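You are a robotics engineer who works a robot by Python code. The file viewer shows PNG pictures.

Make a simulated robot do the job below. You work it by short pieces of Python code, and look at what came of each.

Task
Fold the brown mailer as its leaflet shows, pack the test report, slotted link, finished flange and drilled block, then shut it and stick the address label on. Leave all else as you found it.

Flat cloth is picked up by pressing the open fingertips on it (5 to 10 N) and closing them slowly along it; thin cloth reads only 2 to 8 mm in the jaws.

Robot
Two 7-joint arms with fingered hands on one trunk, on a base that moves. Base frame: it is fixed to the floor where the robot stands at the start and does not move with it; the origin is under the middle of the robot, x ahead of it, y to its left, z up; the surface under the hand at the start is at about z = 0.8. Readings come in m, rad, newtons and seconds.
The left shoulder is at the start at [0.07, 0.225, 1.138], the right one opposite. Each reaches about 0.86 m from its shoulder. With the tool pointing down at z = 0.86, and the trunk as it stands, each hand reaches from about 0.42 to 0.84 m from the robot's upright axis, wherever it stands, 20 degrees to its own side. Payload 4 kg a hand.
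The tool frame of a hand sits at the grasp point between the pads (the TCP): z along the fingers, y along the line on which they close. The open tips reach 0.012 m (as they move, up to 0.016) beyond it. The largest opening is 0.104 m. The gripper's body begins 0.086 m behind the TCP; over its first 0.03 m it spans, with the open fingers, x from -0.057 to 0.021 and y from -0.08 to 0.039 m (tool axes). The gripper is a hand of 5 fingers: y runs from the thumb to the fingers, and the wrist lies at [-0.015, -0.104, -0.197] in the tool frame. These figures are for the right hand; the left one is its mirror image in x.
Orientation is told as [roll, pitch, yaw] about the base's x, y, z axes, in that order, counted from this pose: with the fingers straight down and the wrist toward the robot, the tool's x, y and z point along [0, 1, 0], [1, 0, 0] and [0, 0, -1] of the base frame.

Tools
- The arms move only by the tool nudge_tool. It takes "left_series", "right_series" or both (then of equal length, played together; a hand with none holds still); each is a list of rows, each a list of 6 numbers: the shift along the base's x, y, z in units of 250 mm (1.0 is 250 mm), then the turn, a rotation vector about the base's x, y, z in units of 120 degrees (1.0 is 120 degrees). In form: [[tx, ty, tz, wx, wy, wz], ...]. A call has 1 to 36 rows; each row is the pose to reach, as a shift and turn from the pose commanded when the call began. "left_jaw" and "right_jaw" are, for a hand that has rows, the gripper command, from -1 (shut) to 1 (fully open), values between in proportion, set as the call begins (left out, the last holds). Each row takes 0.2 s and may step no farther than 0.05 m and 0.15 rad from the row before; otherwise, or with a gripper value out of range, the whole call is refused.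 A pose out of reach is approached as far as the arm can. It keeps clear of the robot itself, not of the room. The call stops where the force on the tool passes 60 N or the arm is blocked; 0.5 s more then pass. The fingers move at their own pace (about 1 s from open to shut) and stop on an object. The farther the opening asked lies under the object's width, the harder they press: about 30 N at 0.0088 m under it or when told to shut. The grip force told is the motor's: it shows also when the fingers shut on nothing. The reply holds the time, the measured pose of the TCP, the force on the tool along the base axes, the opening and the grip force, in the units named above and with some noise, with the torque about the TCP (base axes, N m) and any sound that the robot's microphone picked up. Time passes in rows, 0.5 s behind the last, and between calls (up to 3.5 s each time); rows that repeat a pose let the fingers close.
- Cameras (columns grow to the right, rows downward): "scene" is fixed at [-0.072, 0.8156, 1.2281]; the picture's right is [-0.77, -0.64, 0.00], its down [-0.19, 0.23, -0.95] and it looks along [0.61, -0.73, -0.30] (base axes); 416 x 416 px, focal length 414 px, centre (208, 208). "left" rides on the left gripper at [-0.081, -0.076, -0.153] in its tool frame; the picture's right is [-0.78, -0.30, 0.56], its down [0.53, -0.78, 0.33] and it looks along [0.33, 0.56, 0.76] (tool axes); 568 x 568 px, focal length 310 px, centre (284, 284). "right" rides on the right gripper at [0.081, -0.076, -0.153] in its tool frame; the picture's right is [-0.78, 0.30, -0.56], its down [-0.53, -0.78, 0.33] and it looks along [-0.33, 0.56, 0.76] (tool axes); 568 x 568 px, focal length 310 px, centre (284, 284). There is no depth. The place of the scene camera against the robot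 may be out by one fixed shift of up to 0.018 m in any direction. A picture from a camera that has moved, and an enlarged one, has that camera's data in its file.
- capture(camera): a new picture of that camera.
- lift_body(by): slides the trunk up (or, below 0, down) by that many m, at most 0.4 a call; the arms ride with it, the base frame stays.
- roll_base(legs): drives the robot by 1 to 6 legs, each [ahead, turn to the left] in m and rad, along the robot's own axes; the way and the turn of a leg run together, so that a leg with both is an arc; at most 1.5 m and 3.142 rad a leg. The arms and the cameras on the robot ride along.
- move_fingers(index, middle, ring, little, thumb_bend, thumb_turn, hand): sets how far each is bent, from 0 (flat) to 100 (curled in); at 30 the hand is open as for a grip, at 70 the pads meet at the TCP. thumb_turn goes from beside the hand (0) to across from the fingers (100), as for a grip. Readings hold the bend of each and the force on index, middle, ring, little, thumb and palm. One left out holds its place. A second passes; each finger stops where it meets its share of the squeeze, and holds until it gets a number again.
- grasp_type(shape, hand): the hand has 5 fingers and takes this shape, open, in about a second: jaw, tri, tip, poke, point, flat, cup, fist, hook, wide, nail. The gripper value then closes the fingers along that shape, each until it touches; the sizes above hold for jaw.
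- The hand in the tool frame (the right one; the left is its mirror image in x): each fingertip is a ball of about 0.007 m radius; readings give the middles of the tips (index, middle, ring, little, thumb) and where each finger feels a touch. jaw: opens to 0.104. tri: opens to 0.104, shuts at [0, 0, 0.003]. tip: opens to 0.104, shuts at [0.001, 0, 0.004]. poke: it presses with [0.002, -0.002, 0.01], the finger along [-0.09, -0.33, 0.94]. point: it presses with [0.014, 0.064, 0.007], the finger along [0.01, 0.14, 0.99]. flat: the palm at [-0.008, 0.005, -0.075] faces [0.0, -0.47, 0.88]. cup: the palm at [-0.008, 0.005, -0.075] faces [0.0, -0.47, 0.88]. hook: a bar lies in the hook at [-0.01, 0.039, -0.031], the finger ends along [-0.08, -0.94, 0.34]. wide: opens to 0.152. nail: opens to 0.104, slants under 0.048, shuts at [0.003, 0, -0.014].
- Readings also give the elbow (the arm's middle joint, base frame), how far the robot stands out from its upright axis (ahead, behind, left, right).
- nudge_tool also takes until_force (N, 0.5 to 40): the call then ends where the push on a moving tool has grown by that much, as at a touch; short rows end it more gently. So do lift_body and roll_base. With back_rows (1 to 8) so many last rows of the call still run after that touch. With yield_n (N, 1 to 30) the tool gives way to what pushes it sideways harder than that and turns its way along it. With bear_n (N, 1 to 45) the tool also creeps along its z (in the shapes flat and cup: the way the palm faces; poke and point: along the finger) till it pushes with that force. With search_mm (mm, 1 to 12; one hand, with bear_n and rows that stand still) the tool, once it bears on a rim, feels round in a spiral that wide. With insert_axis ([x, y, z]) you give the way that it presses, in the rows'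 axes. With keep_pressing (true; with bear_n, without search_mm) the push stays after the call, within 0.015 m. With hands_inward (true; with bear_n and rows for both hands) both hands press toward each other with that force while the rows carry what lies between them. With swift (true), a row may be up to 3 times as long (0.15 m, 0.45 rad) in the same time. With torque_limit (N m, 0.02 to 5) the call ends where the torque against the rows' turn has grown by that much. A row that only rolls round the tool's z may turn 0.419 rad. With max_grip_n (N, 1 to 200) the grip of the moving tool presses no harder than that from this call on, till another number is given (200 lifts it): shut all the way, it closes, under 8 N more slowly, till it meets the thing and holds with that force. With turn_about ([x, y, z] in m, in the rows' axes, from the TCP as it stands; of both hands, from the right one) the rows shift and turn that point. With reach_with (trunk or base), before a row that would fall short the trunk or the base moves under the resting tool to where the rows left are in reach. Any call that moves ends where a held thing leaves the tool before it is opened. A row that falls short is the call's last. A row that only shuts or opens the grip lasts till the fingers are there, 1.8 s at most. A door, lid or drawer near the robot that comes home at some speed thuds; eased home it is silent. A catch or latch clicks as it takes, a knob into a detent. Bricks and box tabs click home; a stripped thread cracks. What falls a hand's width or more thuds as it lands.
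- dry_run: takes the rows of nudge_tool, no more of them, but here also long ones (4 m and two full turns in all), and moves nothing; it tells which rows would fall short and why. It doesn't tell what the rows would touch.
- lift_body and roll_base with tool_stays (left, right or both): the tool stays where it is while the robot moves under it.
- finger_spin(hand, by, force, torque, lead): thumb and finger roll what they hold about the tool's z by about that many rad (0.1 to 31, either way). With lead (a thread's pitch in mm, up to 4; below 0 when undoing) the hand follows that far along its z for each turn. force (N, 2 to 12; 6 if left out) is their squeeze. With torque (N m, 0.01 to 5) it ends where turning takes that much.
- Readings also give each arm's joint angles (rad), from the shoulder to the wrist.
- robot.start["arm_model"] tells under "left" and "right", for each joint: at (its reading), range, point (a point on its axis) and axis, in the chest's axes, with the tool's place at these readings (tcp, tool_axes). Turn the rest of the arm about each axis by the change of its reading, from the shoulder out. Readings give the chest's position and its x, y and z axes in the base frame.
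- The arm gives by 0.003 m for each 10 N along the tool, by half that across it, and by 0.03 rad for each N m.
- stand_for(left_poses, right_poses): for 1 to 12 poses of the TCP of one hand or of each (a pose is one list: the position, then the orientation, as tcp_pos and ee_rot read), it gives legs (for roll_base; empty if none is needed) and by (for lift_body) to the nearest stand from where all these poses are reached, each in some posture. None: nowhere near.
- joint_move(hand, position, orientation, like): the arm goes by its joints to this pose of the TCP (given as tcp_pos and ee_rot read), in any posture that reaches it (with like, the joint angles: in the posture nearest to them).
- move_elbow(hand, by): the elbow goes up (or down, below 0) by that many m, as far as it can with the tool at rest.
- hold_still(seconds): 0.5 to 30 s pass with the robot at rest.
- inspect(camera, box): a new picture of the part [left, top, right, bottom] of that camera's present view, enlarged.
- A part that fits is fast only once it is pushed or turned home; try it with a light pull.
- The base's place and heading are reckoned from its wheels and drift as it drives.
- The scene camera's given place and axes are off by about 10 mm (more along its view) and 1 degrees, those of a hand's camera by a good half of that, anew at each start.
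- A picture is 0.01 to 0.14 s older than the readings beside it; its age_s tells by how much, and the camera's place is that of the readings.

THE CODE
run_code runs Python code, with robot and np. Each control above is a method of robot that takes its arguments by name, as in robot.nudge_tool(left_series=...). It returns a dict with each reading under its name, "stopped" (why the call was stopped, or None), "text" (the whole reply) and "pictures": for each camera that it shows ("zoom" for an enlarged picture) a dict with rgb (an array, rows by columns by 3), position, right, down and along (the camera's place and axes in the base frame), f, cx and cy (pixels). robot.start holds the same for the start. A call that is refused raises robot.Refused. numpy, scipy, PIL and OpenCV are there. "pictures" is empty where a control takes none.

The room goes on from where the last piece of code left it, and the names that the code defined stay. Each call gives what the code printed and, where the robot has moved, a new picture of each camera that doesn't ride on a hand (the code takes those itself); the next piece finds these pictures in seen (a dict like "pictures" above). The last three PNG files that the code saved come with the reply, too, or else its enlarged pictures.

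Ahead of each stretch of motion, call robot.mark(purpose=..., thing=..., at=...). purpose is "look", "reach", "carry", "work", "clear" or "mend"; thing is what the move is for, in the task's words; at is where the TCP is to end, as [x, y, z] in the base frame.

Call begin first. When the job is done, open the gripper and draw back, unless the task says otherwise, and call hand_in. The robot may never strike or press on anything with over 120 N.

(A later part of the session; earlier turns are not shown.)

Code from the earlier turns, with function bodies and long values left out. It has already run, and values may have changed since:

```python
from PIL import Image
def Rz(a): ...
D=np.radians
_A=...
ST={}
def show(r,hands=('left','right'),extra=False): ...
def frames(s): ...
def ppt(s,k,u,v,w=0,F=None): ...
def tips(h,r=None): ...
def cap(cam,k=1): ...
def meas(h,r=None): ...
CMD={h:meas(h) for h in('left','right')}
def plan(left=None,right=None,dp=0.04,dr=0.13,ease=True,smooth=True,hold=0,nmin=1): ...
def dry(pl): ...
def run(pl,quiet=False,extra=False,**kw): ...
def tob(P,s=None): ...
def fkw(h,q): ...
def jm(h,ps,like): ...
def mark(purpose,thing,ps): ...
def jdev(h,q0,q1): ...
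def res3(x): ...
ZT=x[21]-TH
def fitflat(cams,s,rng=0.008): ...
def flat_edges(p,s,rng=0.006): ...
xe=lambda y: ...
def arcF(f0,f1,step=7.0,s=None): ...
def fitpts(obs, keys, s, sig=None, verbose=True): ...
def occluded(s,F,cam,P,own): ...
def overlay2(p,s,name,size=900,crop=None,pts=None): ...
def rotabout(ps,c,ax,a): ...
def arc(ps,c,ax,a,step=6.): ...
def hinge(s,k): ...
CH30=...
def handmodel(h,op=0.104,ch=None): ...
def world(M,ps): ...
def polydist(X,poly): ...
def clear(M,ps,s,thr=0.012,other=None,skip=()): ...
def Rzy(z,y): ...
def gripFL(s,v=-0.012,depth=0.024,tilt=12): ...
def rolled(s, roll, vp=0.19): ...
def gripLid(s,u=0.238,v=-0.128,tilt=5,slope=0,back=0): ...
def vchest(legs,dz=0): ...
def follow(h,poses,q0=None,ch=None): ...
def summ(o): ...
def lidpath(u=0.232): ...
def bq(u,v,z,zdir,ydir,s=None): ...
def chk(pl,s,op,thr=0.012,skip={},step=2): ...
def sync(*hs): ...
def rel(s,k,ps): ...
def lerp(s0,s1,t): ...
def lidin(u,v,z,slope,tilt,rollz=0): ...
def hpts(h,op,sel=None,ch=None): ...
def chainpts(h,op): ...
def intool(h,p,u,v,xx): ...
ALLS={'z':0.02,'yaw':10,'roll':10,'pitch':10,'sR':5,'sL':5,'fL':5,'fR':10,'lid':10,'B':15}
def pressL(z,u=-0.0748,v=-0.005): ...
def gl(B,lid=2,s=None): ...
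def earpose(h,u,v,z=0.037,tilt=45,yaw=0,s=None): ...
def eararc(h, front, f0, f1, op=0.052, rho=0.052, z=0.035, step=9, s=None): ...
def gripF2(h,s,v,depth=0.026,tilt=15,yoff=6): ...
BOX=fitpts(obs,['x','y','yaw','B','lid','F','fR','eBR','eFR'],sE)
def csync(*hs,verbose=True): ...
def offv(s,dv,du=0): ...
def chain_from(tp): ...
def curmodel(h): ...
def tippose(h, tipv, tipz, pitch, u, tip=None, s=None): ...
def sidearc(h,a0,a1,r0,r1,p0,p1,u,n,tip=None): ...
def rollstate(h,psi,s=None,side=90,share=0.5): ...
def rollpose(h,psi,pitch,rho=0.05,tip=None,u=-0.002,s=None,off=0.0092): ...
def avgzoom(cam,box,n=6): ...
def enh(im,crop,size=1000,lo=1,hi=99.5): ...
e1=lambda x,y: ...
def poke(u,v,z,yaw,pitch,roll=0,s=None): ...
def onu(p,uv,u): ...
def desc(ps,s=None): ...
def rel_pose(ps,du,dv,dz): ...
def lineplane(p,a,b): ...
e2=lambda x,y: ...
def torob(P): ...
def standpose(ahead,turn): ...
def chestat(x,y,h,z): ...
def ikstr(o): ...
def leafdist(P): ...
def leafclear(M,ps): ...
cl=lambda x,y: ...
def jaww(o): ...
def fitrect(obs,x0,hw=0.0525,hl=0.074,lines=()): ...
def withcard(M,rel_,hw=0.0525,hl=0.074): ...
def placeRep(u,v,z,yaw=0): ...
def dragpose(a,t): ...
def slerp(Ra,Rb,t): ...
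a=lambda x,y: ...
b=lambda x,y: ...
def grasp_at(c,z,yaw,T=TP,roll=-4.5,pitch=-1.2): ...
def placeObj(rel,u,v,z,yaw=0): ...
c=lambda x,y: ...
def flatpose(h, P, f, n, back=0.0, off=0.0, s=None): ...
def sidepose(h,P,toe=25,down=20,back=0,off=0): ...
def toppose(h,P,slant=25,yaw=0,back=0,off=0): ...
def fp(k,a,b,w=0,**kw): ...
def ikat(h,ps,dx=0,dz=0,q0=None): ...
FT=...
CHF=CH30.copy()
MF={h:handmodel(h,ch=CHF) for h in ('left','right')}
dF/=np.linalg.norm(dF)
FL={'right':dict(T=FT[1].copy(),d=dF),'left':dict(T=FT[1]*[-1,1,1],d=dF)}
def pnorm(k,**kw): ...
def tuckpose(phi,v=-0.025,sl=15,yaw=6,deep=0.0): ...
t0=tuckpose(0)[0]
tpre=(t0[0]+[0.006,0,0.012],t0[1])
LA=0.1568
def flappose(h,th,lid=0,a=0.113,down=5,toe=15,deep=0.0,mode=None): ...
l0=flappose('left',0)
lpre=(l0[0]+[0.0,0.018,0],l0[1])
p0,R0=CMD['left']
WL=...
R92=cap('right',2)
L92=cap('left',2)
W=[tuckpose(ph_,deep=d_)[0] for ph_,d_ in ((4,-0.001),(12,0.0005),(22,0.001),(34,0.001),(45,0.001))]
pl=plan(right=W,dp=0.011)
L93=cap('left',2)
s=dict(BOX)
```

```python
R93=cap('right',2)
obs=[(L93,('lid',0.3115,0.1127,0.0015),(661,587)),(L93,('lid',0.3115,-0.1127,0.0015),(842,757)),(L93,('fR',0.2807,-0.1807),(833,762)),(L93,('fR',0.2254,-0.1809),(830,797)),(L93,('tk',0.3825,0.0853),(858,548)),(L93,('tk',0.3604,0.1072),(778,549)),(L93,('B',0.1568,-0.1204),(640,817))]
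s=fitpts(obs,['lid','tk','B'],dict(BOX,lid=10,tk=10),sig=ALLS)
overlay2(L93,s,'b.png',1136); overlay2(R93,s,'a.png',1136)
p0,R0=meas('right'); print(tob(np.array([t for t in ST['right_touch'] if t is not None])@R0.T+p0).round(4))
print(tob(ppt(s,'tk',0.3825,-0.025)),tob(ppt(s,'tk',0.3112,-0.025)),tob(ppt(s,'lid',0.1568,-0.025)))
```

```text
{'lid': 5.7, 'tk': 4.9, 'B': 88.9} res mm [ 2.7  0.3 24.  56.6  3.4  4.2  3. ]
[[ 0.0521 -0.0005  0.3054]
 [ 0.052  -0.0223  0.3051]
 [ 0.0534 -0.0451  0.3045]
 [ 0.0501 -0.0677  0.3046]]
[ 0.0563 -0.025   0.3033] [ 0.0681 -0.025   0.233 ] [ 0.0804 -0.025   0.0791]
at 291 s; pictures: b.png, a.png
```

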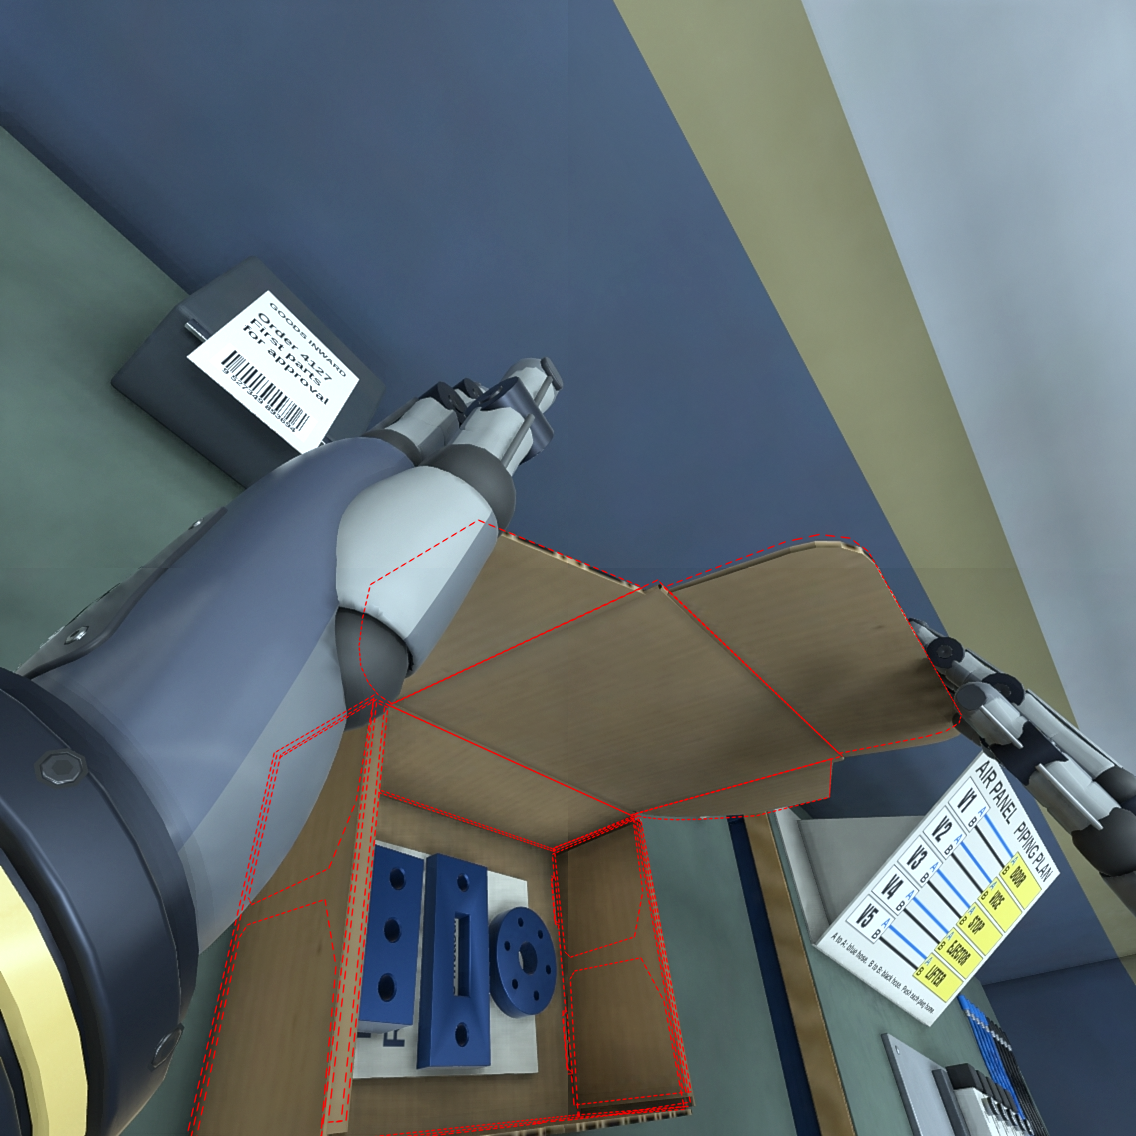

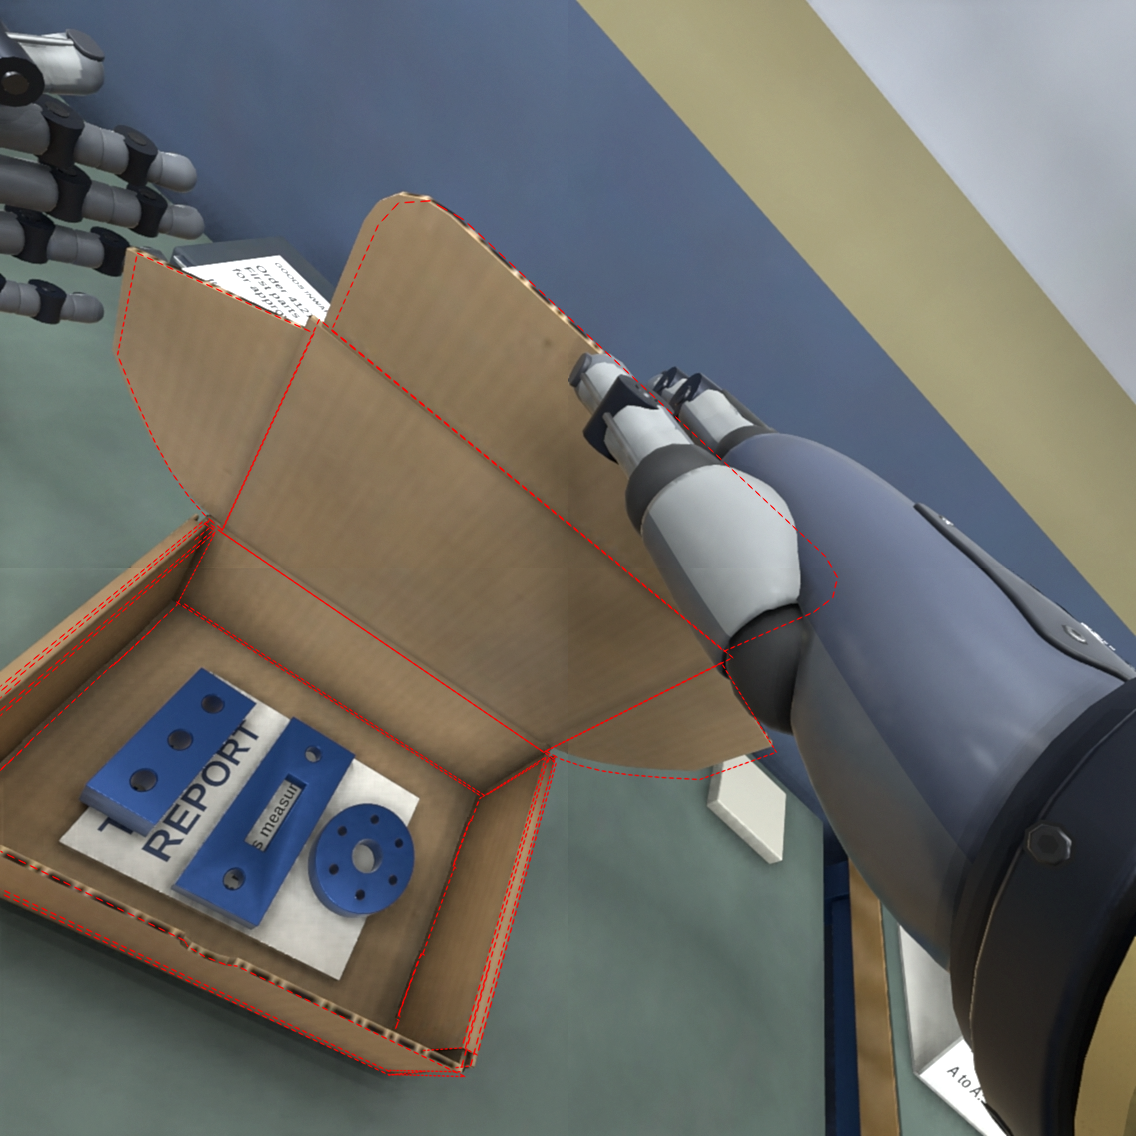

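```python
W=[tuckpose(ph_,deep=d_)[0] for ph_,d_ in ((53,0.0),(62,0.0),(69,0.0),(76,0.0))]
pl=plan(right=W,dp=0.006)
r=run(pl,extra=True)
L94=cap('left',2); s=dict(BOX); s['tk']=72; overlay2(L94,s,'b.png',1136)
```

```text
err right [-0.7  0.3  3.1] 0.9
t 293.3 stopped: None
  right p [ 0.5328 -0.2493  1.0152] rpy [  0.2 -13.5   6.9] F [-2.1, 0.4, 5.4] T [0.16, -0.33, 0.04] op 0.0001 g 0.1 ff [3.4, 0.0, 0.0, 0.0, 1.0, 0.1]
    q [0.791, 0.606, -1.22, 2.304, 0.124, -1.665, 1.272] elbow [0.3752, -0.5804, 1.1035] bend [2.0, 0.0, 0.0, 0.0, 32.0, 0.0] 
    tips [[0.0118, 0.0919, -0.0198], [-0.0111, 0.1069, -0.0186], [-0.0328, 0.0986, -0.0243], [-0.0553, 0.0747, -0.0369], [0.0414, 0.0562, -0.047]]
   right_touch : [[0.0123, 0.0746, -0.0251], None, None, None, [0.0412, 0.0583, -0.0413]]
   right joints allow a turn about the tool's z of : [0.349, -4.538]
  >> ["right joints allow a turn about the tool's z of: [0.349, -4.538]"]
at 293 s; pictures: scene, b.png
```

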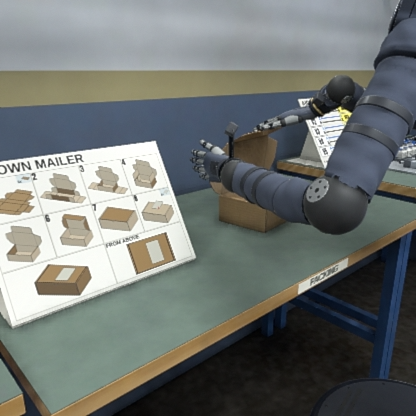

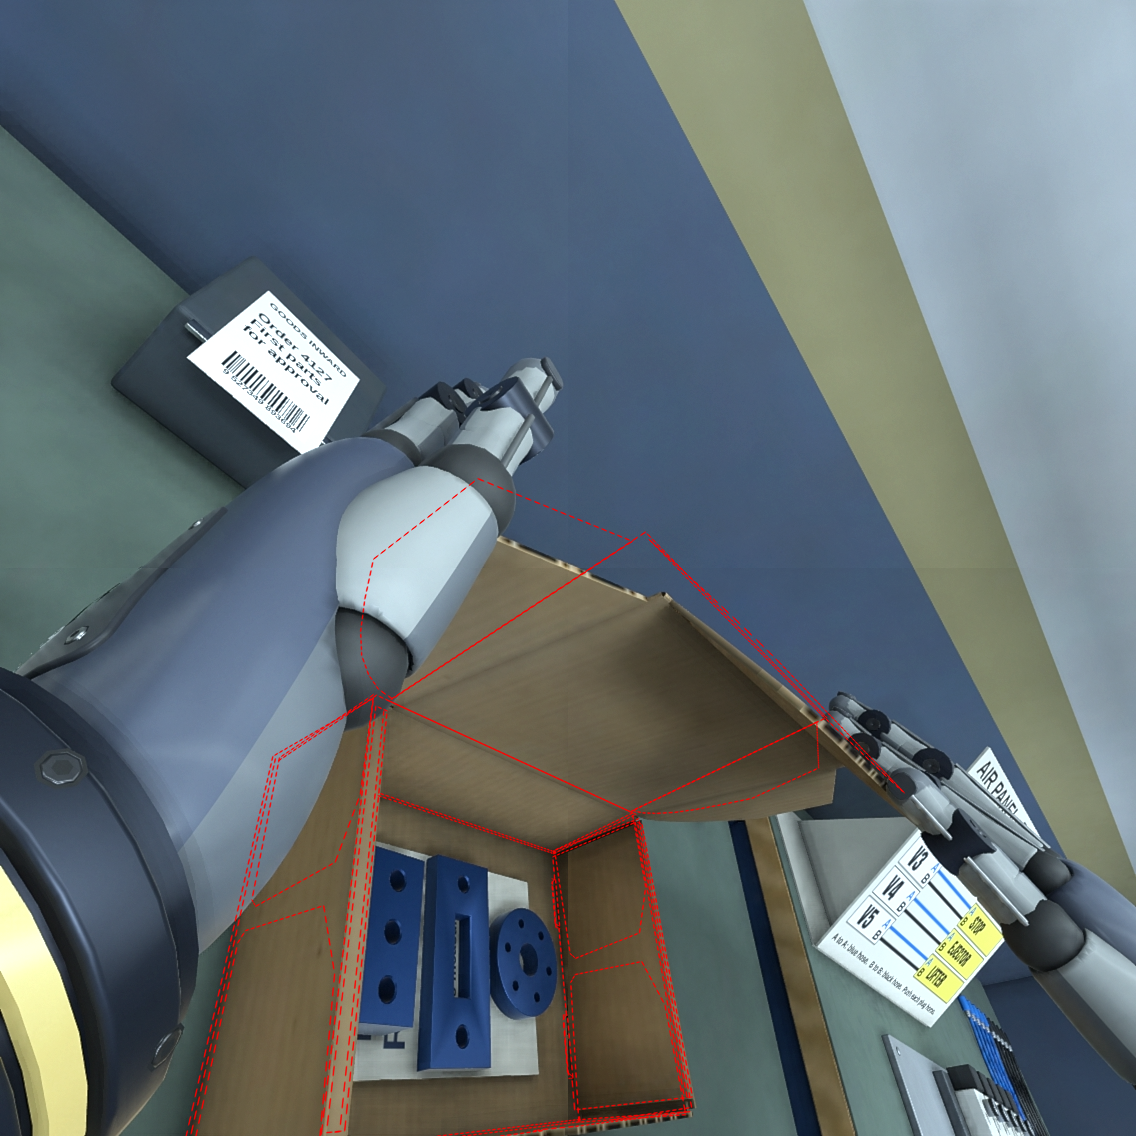

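```python
R94=cap('right',2)
p0,R0=meas('right'); Tt=tob(np.array([t for t in ST['right_touch'] if t is not None])@R0.T+p0); print(Tt.round(4)); print(tob(tips('right')).round(4))
obs=[(L94,('lid',0.3115,0.1127,0.0015),(664,593)),(L94,('fR',0.2254,-0.1809),(833,803)),(L94,('B',0.1568,-0.1204),(640,818))]
s=fitpts(obs,['lid','B'],dict(BOX,lid=8,tk=65,B=88),sig=ALLS)
c_=tob(ppt(s,'tk',0.3112,-0.0)); print(c_,[ (np.degrees(np.arctan2(c_[0]-t[0],t[2]-c_[2])),np.hypot(c_[0]-t[0],t[2]-c_[2])) for t in Tt])
s['tk']=62; overlay2(L94,s,'b.png',1136); overlay2(R94,s,'a.png',1136)
```

```text
[[ 0.0204 -0.0024  0.2572]
 [-0.0021  0.0243  0.2692]]
[[ 0.0384 -0.0011  0.2561]
 [ 0.0554 -0.0225  0.2583]
 [ 0.0483 -0.045   0.2618]
 [ 0.0244 -0.07    0.2684]
 [-0.0054  0.0242  0.2743]]
{'lid': 7.6, 'B': 88.4} res mm [ 1.3 56.9  2.4]
[0.0646 0.     0.2326] [(np.float64(60.96469677505623), np.float64(0.050626327878545846)), (np.float64(61.220933819246966), np.float64(0.07607165282977899))]
at 293 s; pictures: b.png, a.png
```

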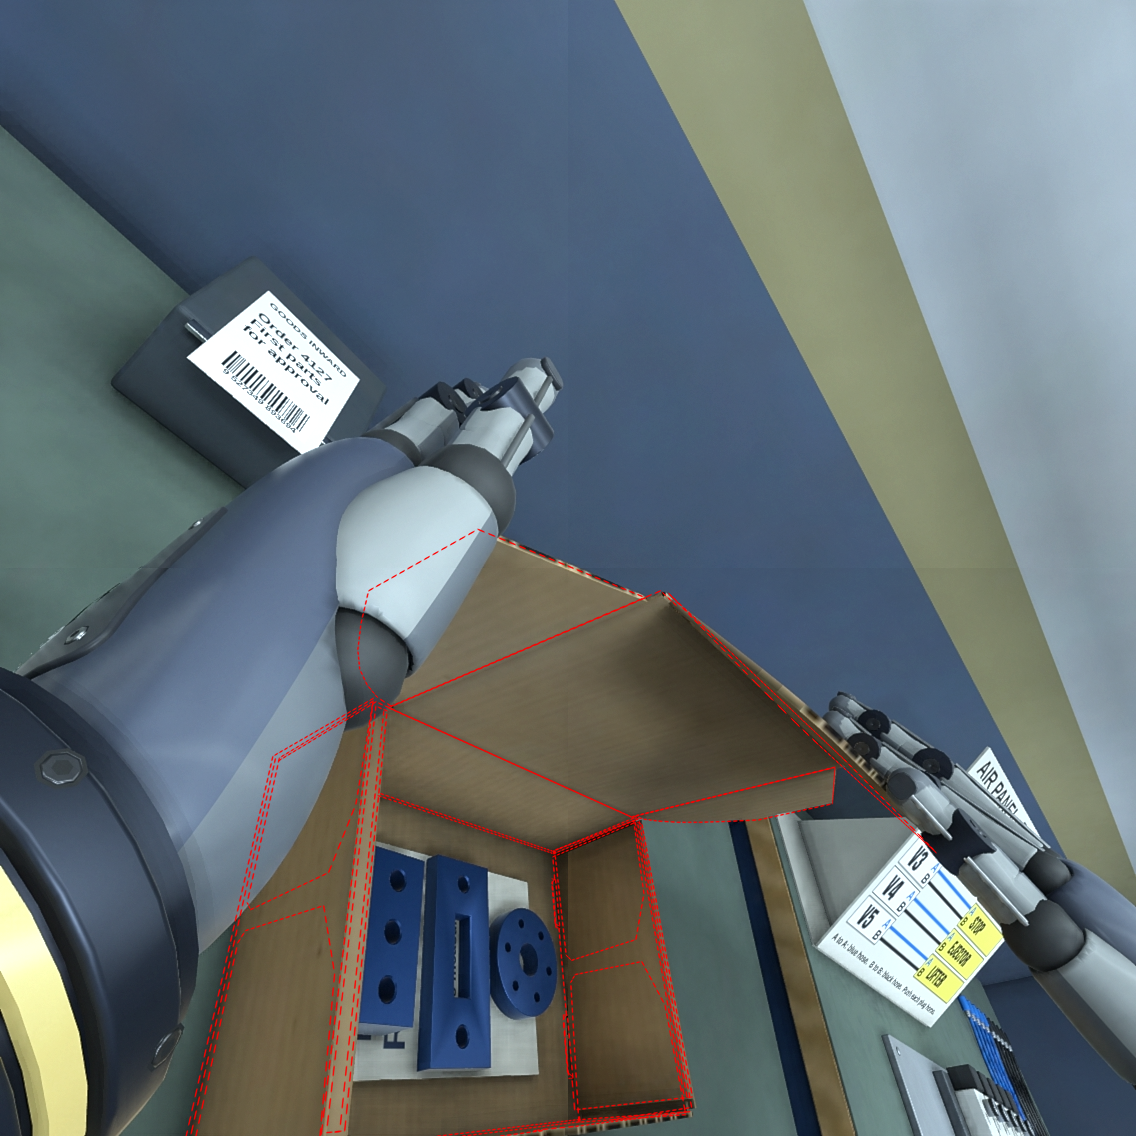

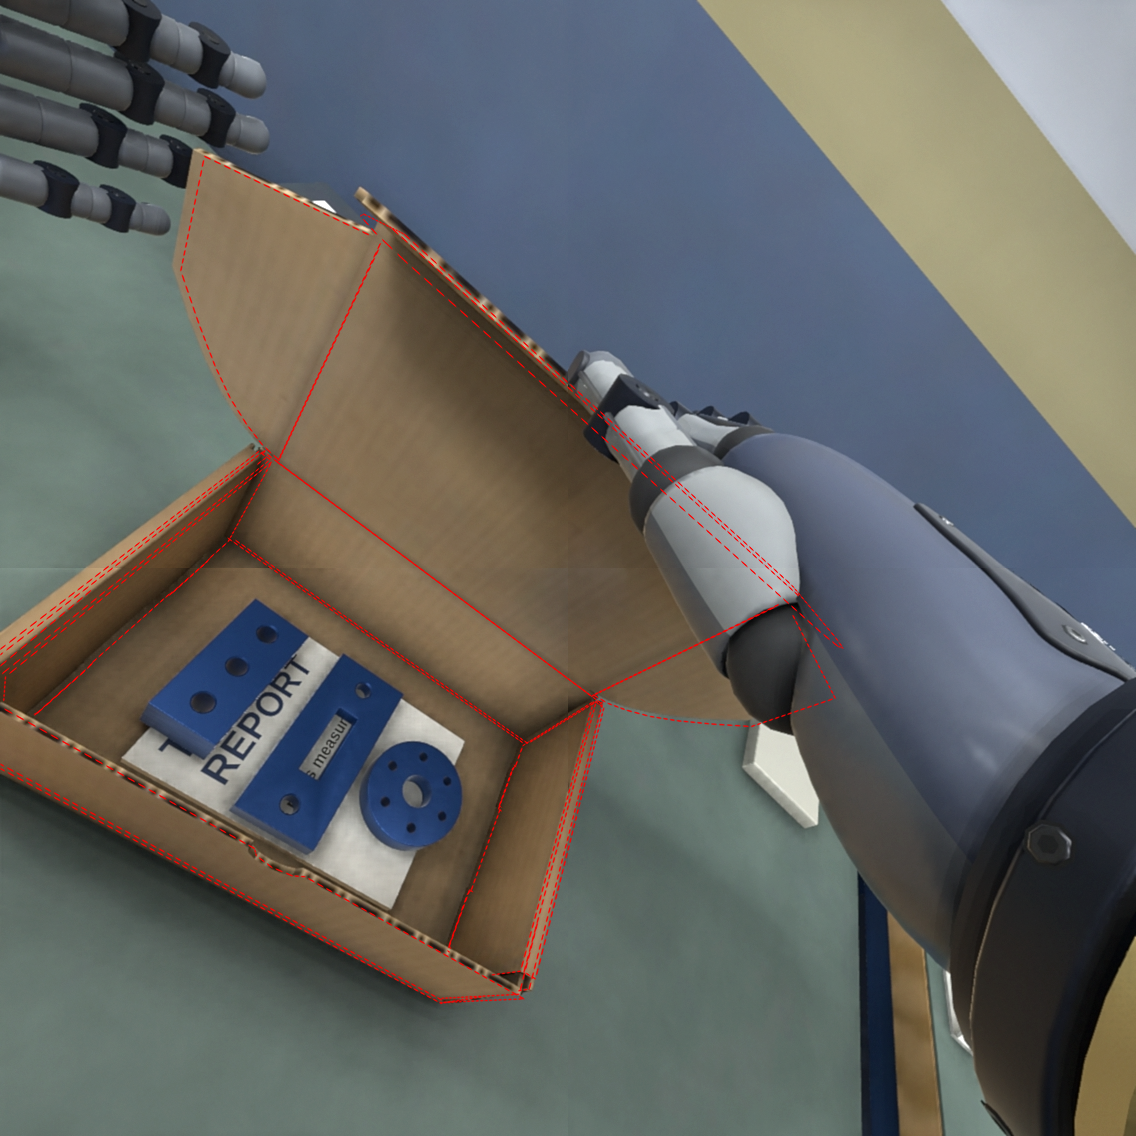

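```python
Rb=Rz(D(BOX['yaw'])); O=np.array([BOX['x'],BOX['y'],ZT]); fromb=lambda P:O+Rb@np.array(P)
cr=fromb(c_); axv=Rb@np.array([0,-1,0.])   # + = folding forward
Tidx=np.array(ST['right_fingertips'][0]); P0=CMD['right']
def tkstep(t):
    a_=rotabout(P0,cr,axv,45*t); b_=rotabout(P0,cr,axv,33*t)
    return (a_[0]+a_[1]@Tidx-b_[1]@Tidx+Rb@[0.008*t,0,0],b_[1])
W=[tkstep(t) for t in (0.25,0.5,0.75,1)]
pl=plan(right=W,dp=0.012,dr=0.075)
print(tob(W[-1][0]+FT@W[-1][1].T).round(4))
s2=dict(s,tk=100,lid=4)
chk(pl,s2,MF,0.02,skip={'right':('tk','lid')},step=2); dry(pl)
```

```text
[[ 0.0406 -0.0006  0.2353]
 [ 0.053  -0.0225  0.2402]
 [ 0.0465 -0.0454  0.2383]
 [ 0.0237 -0.0688  0.2313]
 [-0.0045  0.0232  0.2202]]
right 10 rows ('margin 0.22 err 0.0000 step 0.14', array([ 0.77,  0.61, -1.23,  2.29,  0.08, -1.64,  1.27]), array([ 0.12,  0.47, -0.95,  2.01, -0.98, -1.03,  1.3 ]))
every row is in reach
right fingertips at the last pose, as now bent (base frame): [[0.619, -0.227, 1.027], [0.632, -0.248, 1.038], [0.625, -0.271, 1.037], [0.602, -0.296, 1.031], [0.572, -0.203, 1.02]]
at 293 s; pictures: scene
```

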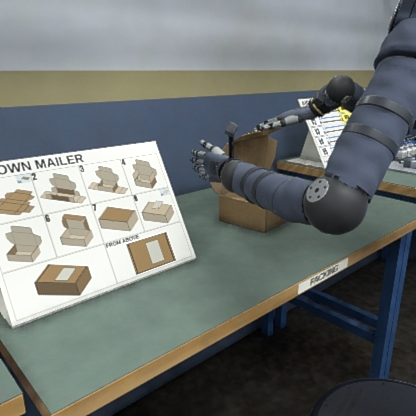

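```python
r=run(pl,extra=True)
L95=cap('left',2); R95=cap('right',2); overlay2(L95,s2,'b.png',1136); overlay2(R95,s2,'a.png',1136)
p0,R0=meas('right'); Tt=tob(np.array([t for t in ST['right_touch'] if t is not None])@R0.T+p0); print(Tt.round(4))
```

```text
err right [-1.8  1.8  1.7] 0.3
t 295.8 stopped: None
  right p [ 0.5686 -0.247   0.9513] rpy [ -4.5 -45.4   9.3] F [-0.6, 0.4, 4.3] T [-0.12, -0.24, 0.17] op 0.096 g 0.0 ff [2.4, 0.0, 0.1, 3.2, 2.9, 0.1]
    q [0.59, 0.614, -1.503, 2.019, -0.827, -1.393, 1.597] elbow [0.3253, -0.5882, 1.0627] bend [0.0, 0.0, 0.0, 0.0, 32.0, 0.0] 
    tips [[0.0108, 0.0977, -0.0263], [-0.0111, 0.1069, -0.0186], [-0.0328, 0.0986, -0.0243], [-0.056, 0.0761, -0.0381], [0.0414, 0.0562, -0.047]]
   right_touch : [[0.0118, 0.0928, -0.0219], None, None, [-0.0549, 0.0735, -0.0346], [0.0414, 0.0635, -0.0454]]
   right joints allow a turn about the tool's z of : [1.92, -2.269]
  >> ["right joints allow a turn about the tool's z of: [1.92, -2.269]"]
[[ 0.0389  0.0007  0.2322]
 [ 0.022  -0.0678  0.231 ]
 [-0.0007  0.0268  0.2261]]
at 296 s; pictures: scene, b.png, a.png
```

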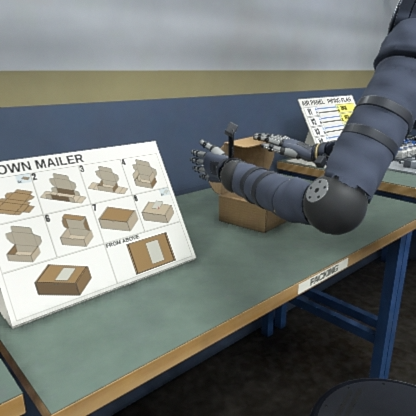

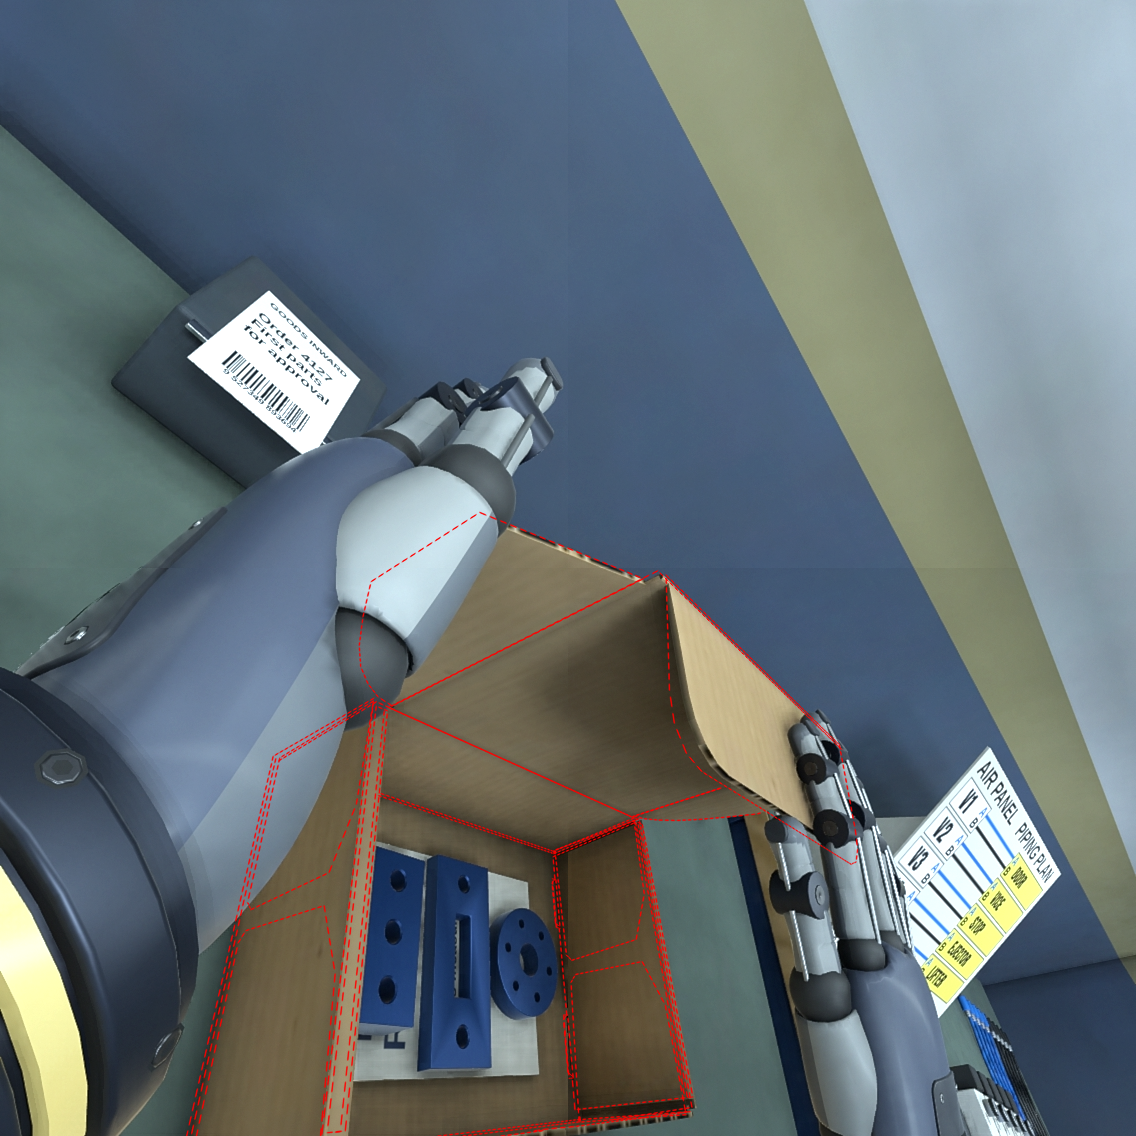

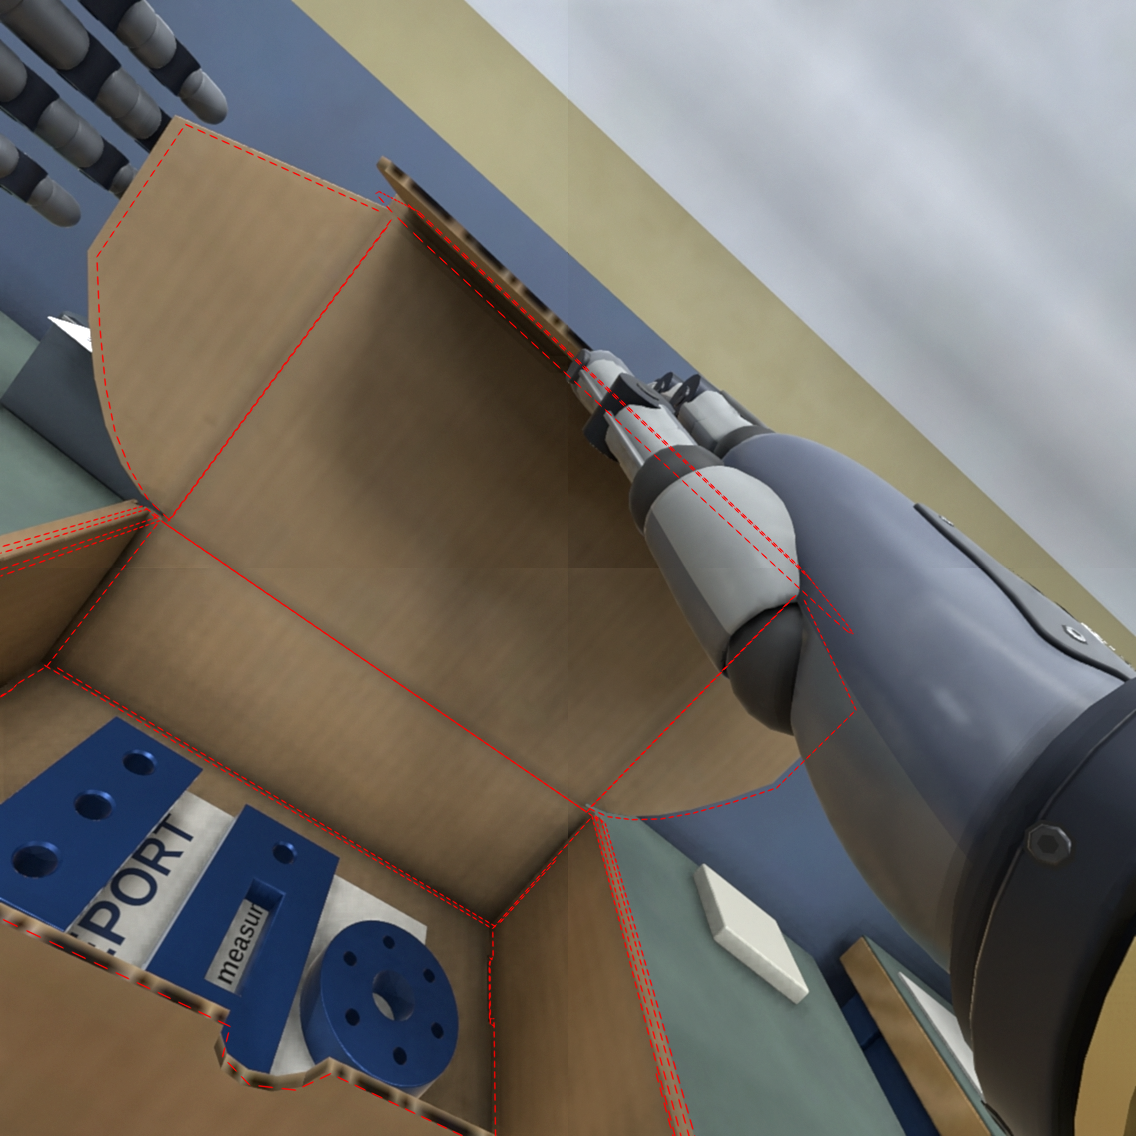

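```python
s3=dict(BOX,tk=58,lid=2,B=87)
_B0=dict(BOX); BOX.update(lid=0,B=86.5)
r0=flappose('right',0); rpre=(r0[0]+Rb@[0.0,-0.018,0],r0[1])
a1=tkstep(0.55); a1=(a1[0]+[-0.002,0,0.004],a1[1]); a2=(P0[0]+[-0.008,-0.012,0.022],P0[1])
def atTip(h,P,R_): return (fromb(P)-R_@FL[h]['T'],R_)
W=[a1,a2,atTip('right',(0.045,-0.115,0.305),slerp(P0[1],rpre[1],0.3)),atTip('right',(0.055,-0.195,0.255),slerp(P0[1],rpre[1],0.72)),atTip('right',(0.085,-0.205,0.205),rpre[1]),rpre]
pl=plan(right=W,dp=0.035,dr=0.135)
chk(pl,s3,MF,0.015,step=1); dry(pl)
```

```text
right 0 tk:midtip 2
   right 1 tk:midtip -2
   right 2 tk:midtip -8
   right 3 tk:idx2 -8
   right 4 tk:idx2 3
   right 5 tk:ring2 14
   right 17 fR:ring2 15
right 19 rows ('margin 0.03 err 0.0000 step 0.26', array([ 0.47,  0.61, -1.34,  2.07, -0.77, -1.33,  1.46]), array([ 0.31,  1.14, -0.95,  1.77,  0.89,  0.38,  1.72]))
every row is in reach
right fingertips at the last pose, as now bent (base frame): [[0.69, -0.423, 1.013], [0.698, -0.418, 0.99], [0.688, -0.421, 0.969], [0.661, -0.431, 0.95], [0.65, -0.436, 1.047]]
at 296 s; pictures: scene
```

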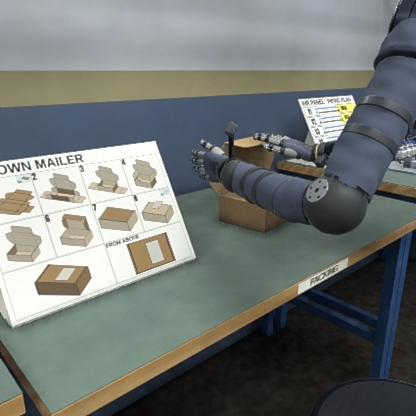

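```python
print(_A['right']['rg'])
def seq(h): return [flappose(h,th) for th in (10,30,50,70)]+[flappose(h,97,down=12)]+[flappose(h,97,lid=l_,down=d_) for l_,d_ in ((15,22),(30,33),(45,42),(58,50))]
full={'right':pl['right']+seq('right'),'left':[CMD['left']]*len(pl['right'])+seq('left')}
dry(full)
for h in ('right','left'):
    o=follow(h,plan(**{h:(W if h=='right' else [])+seq(h)},dp=0.03)[h])
    for a_ in o[::3]+[o[-1]]: print(h,a_[0].round(2),round(a_[1],4),round(a_[2],2))
```

```text
[[-1.1519  2.9671]
 [-0.4014  2.5656]
 [-2.5656  2.5656]
 [ 0.0349  2.5133]
 [-2.8623  2.8623]
 [-2.0071  2.0071]
 [-3.002   3.002 ]]
every row is in reach
left fingertips at the last pose, as now bent (base frame): [[0.551, -0.111, 0.932], [0.541, -0.114, 0.91], [0.518, -0.112, 0.902], [0.485, -0.109, 0.909], [0.544, -0.097, 0.984]]
right fingertips at the last pose, as now bent (base frame): [[0.556, -0.346, 0.93], [0.546, -0.341, 0.908], [0.523, -0.345, 0.901], [0.491, -0.355, 0.905], [0.552, -0.358, 0.983]]
right [ 0.47  0.61 -1.34  2.07 -0.77 -1.33  1.46] 0.0 0.44
right [ 0.4   0.47 -0.93  2.32 -0.21 -1.6   0.93] 0.0 0.19
right [ 0.47  0.69 -0.66  2.46  0.34 -1.56  1.1 ] 0.0 0.06
right [ 0.11  1.04 -0.34  2.45  0.58 -0.95  1.34] 0.0 0.06
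right [-0.3   1.16 -0.1   2.27  0.81 -0.34  1.37] 0.0 0.24
right [-0.09  1.28 -0.54  2.05  1.06  0.21  1.42] 0.0 0.46
right [ 0.28  1.12 -0.92  1.79  0.89  0.36  1.69] 0.0 0.72
right [-0.06  1.   -0.64  2.02  1.2   0.21  1.17] 0.0 0.49
right [-0.34  0.57 -0.07  2.26  0.98 -0.65  1.41] 0.0 0.25
right [-0.27  0.56 -0.06  2.26  0.97 -0.99  1.68] 0.0 0.25
right [-0.25  0.56 -0.07  2.25  0.98 -1.02  1.7 ] 0.0 0.27
left [ 0.13  0.63 -0.53  1.79  1.88 -0.22  0.34] 0.0 0.73
left [-0.07  0.49 -0.47  1.99  1.13 -0.25  0.92] 0.0 0.52
left [-0.15  0.31 -0.3   2.22  0.73 -0.83  1.44] 0.0 0.3
left [-0.07  0.34 -0.33  2.21  0.74 -1.11  1.74] 0.0 0.3
left [-0.05  0.36 -0.34  2.19  0.75 -1.13  1.77] 0.0 0.32
at 296 s; pictures: scene
```

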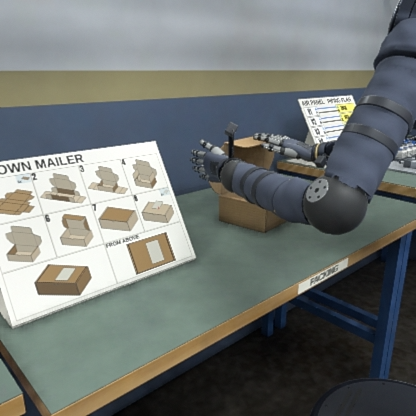

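```python
mark('reach','mailer lid flaps',rpre)
r=run(pl,extra=True); show(r,('left',))
L96=cap('left',2); R96=cap('right',2); overlay2(L96,s3,'b.png',1136); overlay2(R96,s3,'a.png',1136)
```

```text
err right [ 0.3  0.1 -2. ] 0.6
t 300.6 stopped: None
  right p [ 0.5998 -0.379   1.0096] rpy [ 88.7   5.3 -11.1] F [0.2, -0.6, 0.0] T [-0.02, -0.01, -0.03] op 0.0 g 0.0 ff [0.0, 0.0, 0.0, 0.1, 0.0, 0.1]
    q [0.024, 0.984, -0.515, 1.773, 0.098, 0.272, 2.37] elbow [0.1973, -0.6916, 1.1054] bend [1.0, 0.0, 0.0, 0.0, 32.0, 0.0] 
    tips [[0.012, 0.0941, -0.0205], [-0.0111, 0.1069, -0.0186], [-0.0328, 0.0986, -0.0243], [-0.055, 0.0749, -0.036], [0.0414, 0.0562, -0.047]]
   right joints allow a turn about the tool's z of : [0.524, -6.283]
  >> ["right joints allow a turn about the tool's z of: [0.524, -6.283]"]
t 300.6 stopped: None
  left p [ 0.5941 -0.0739  1.0107] rpy [-89.7   4.8  13.8] F [-0.2, -0.2, 0.0] T [-0.01, 0.02, -0.03] op 0.0 g 0.2 ff [0.1, 0.1, 0.0, 0.1, 0.1, 0.0]
   right joints allow a turn about the tool's z of : [0.524, -6.283]
at 301 s; pictures: scene, b.png, a.png
```

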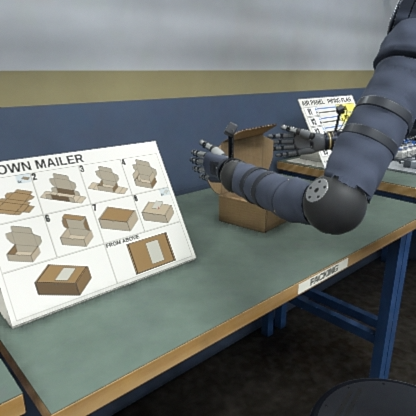

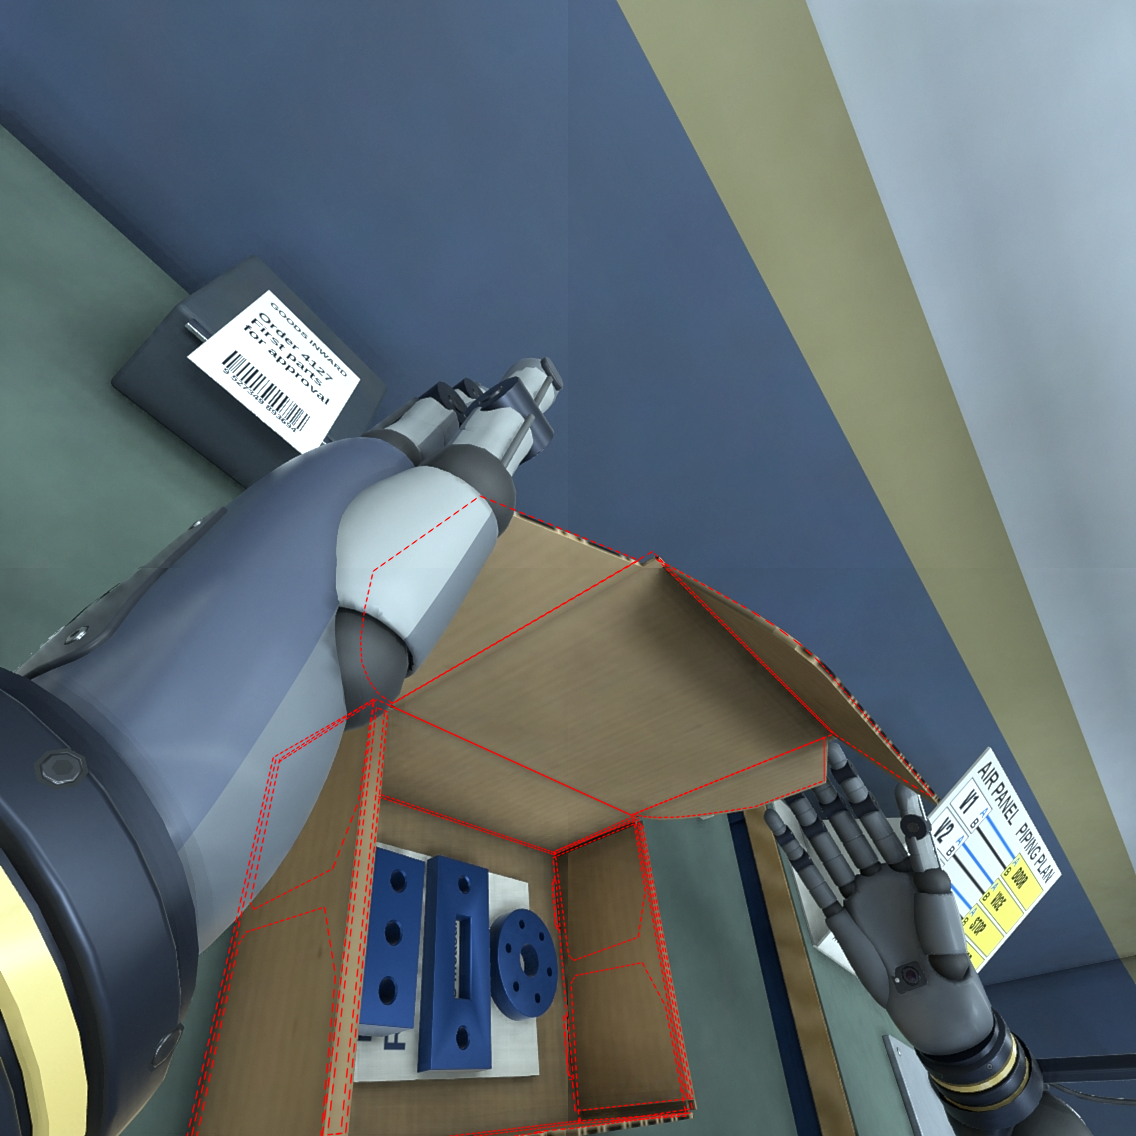

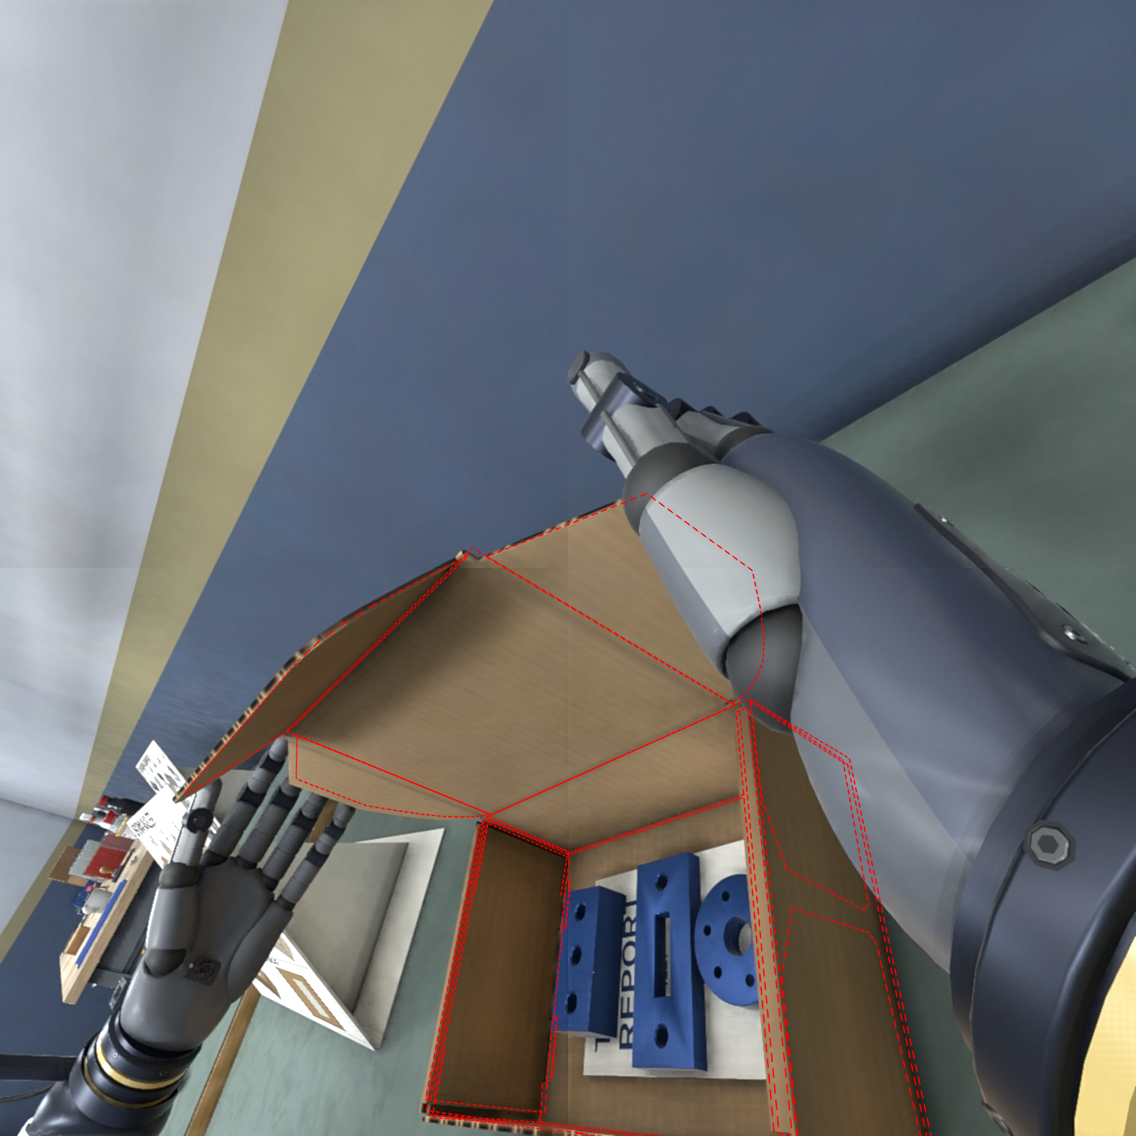

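```python
L96h=cap('left',4); R96h=cap('right',4)
overlay2(L96h,s3,'b.png',2272); overlay2(R96h,s3,'a.png',2272)
A_=Image.open('b.png').crop((1150,1000,1950,1800)); B_=Image.open('a.png').crop((330,1000,1130,1800))
im=Image.new('RGB',(1600,800)); im.paste(B_,(0,0)); im.paste(A_,(800,0)); im.save('c.png')
import os; os.remove('a.png'); os.remove('b.png')
print(tob(tips('left')).round(4)); print(tob(tips('right')).round(4))
```

```text
[[0.1101 0.1974 0.2139]
 [0.1189 0.1941 0.1912]
 [0.1076 0.1968 0.1701]
 [0.0805 0.2008 0.1513]
 [0.0682 0.211  0.2468]]
[[ 0.1077 -0.1923  0.2135]
 [ 0.1184 -0.1932  0.1892]
 [ 0.107  -0.1971  0.1685]
 [ 0.0794 -0.2036  0.1489]
 [ 0.068  -0.2101  0.2468]]
at 301 s; pictures: c.png
```

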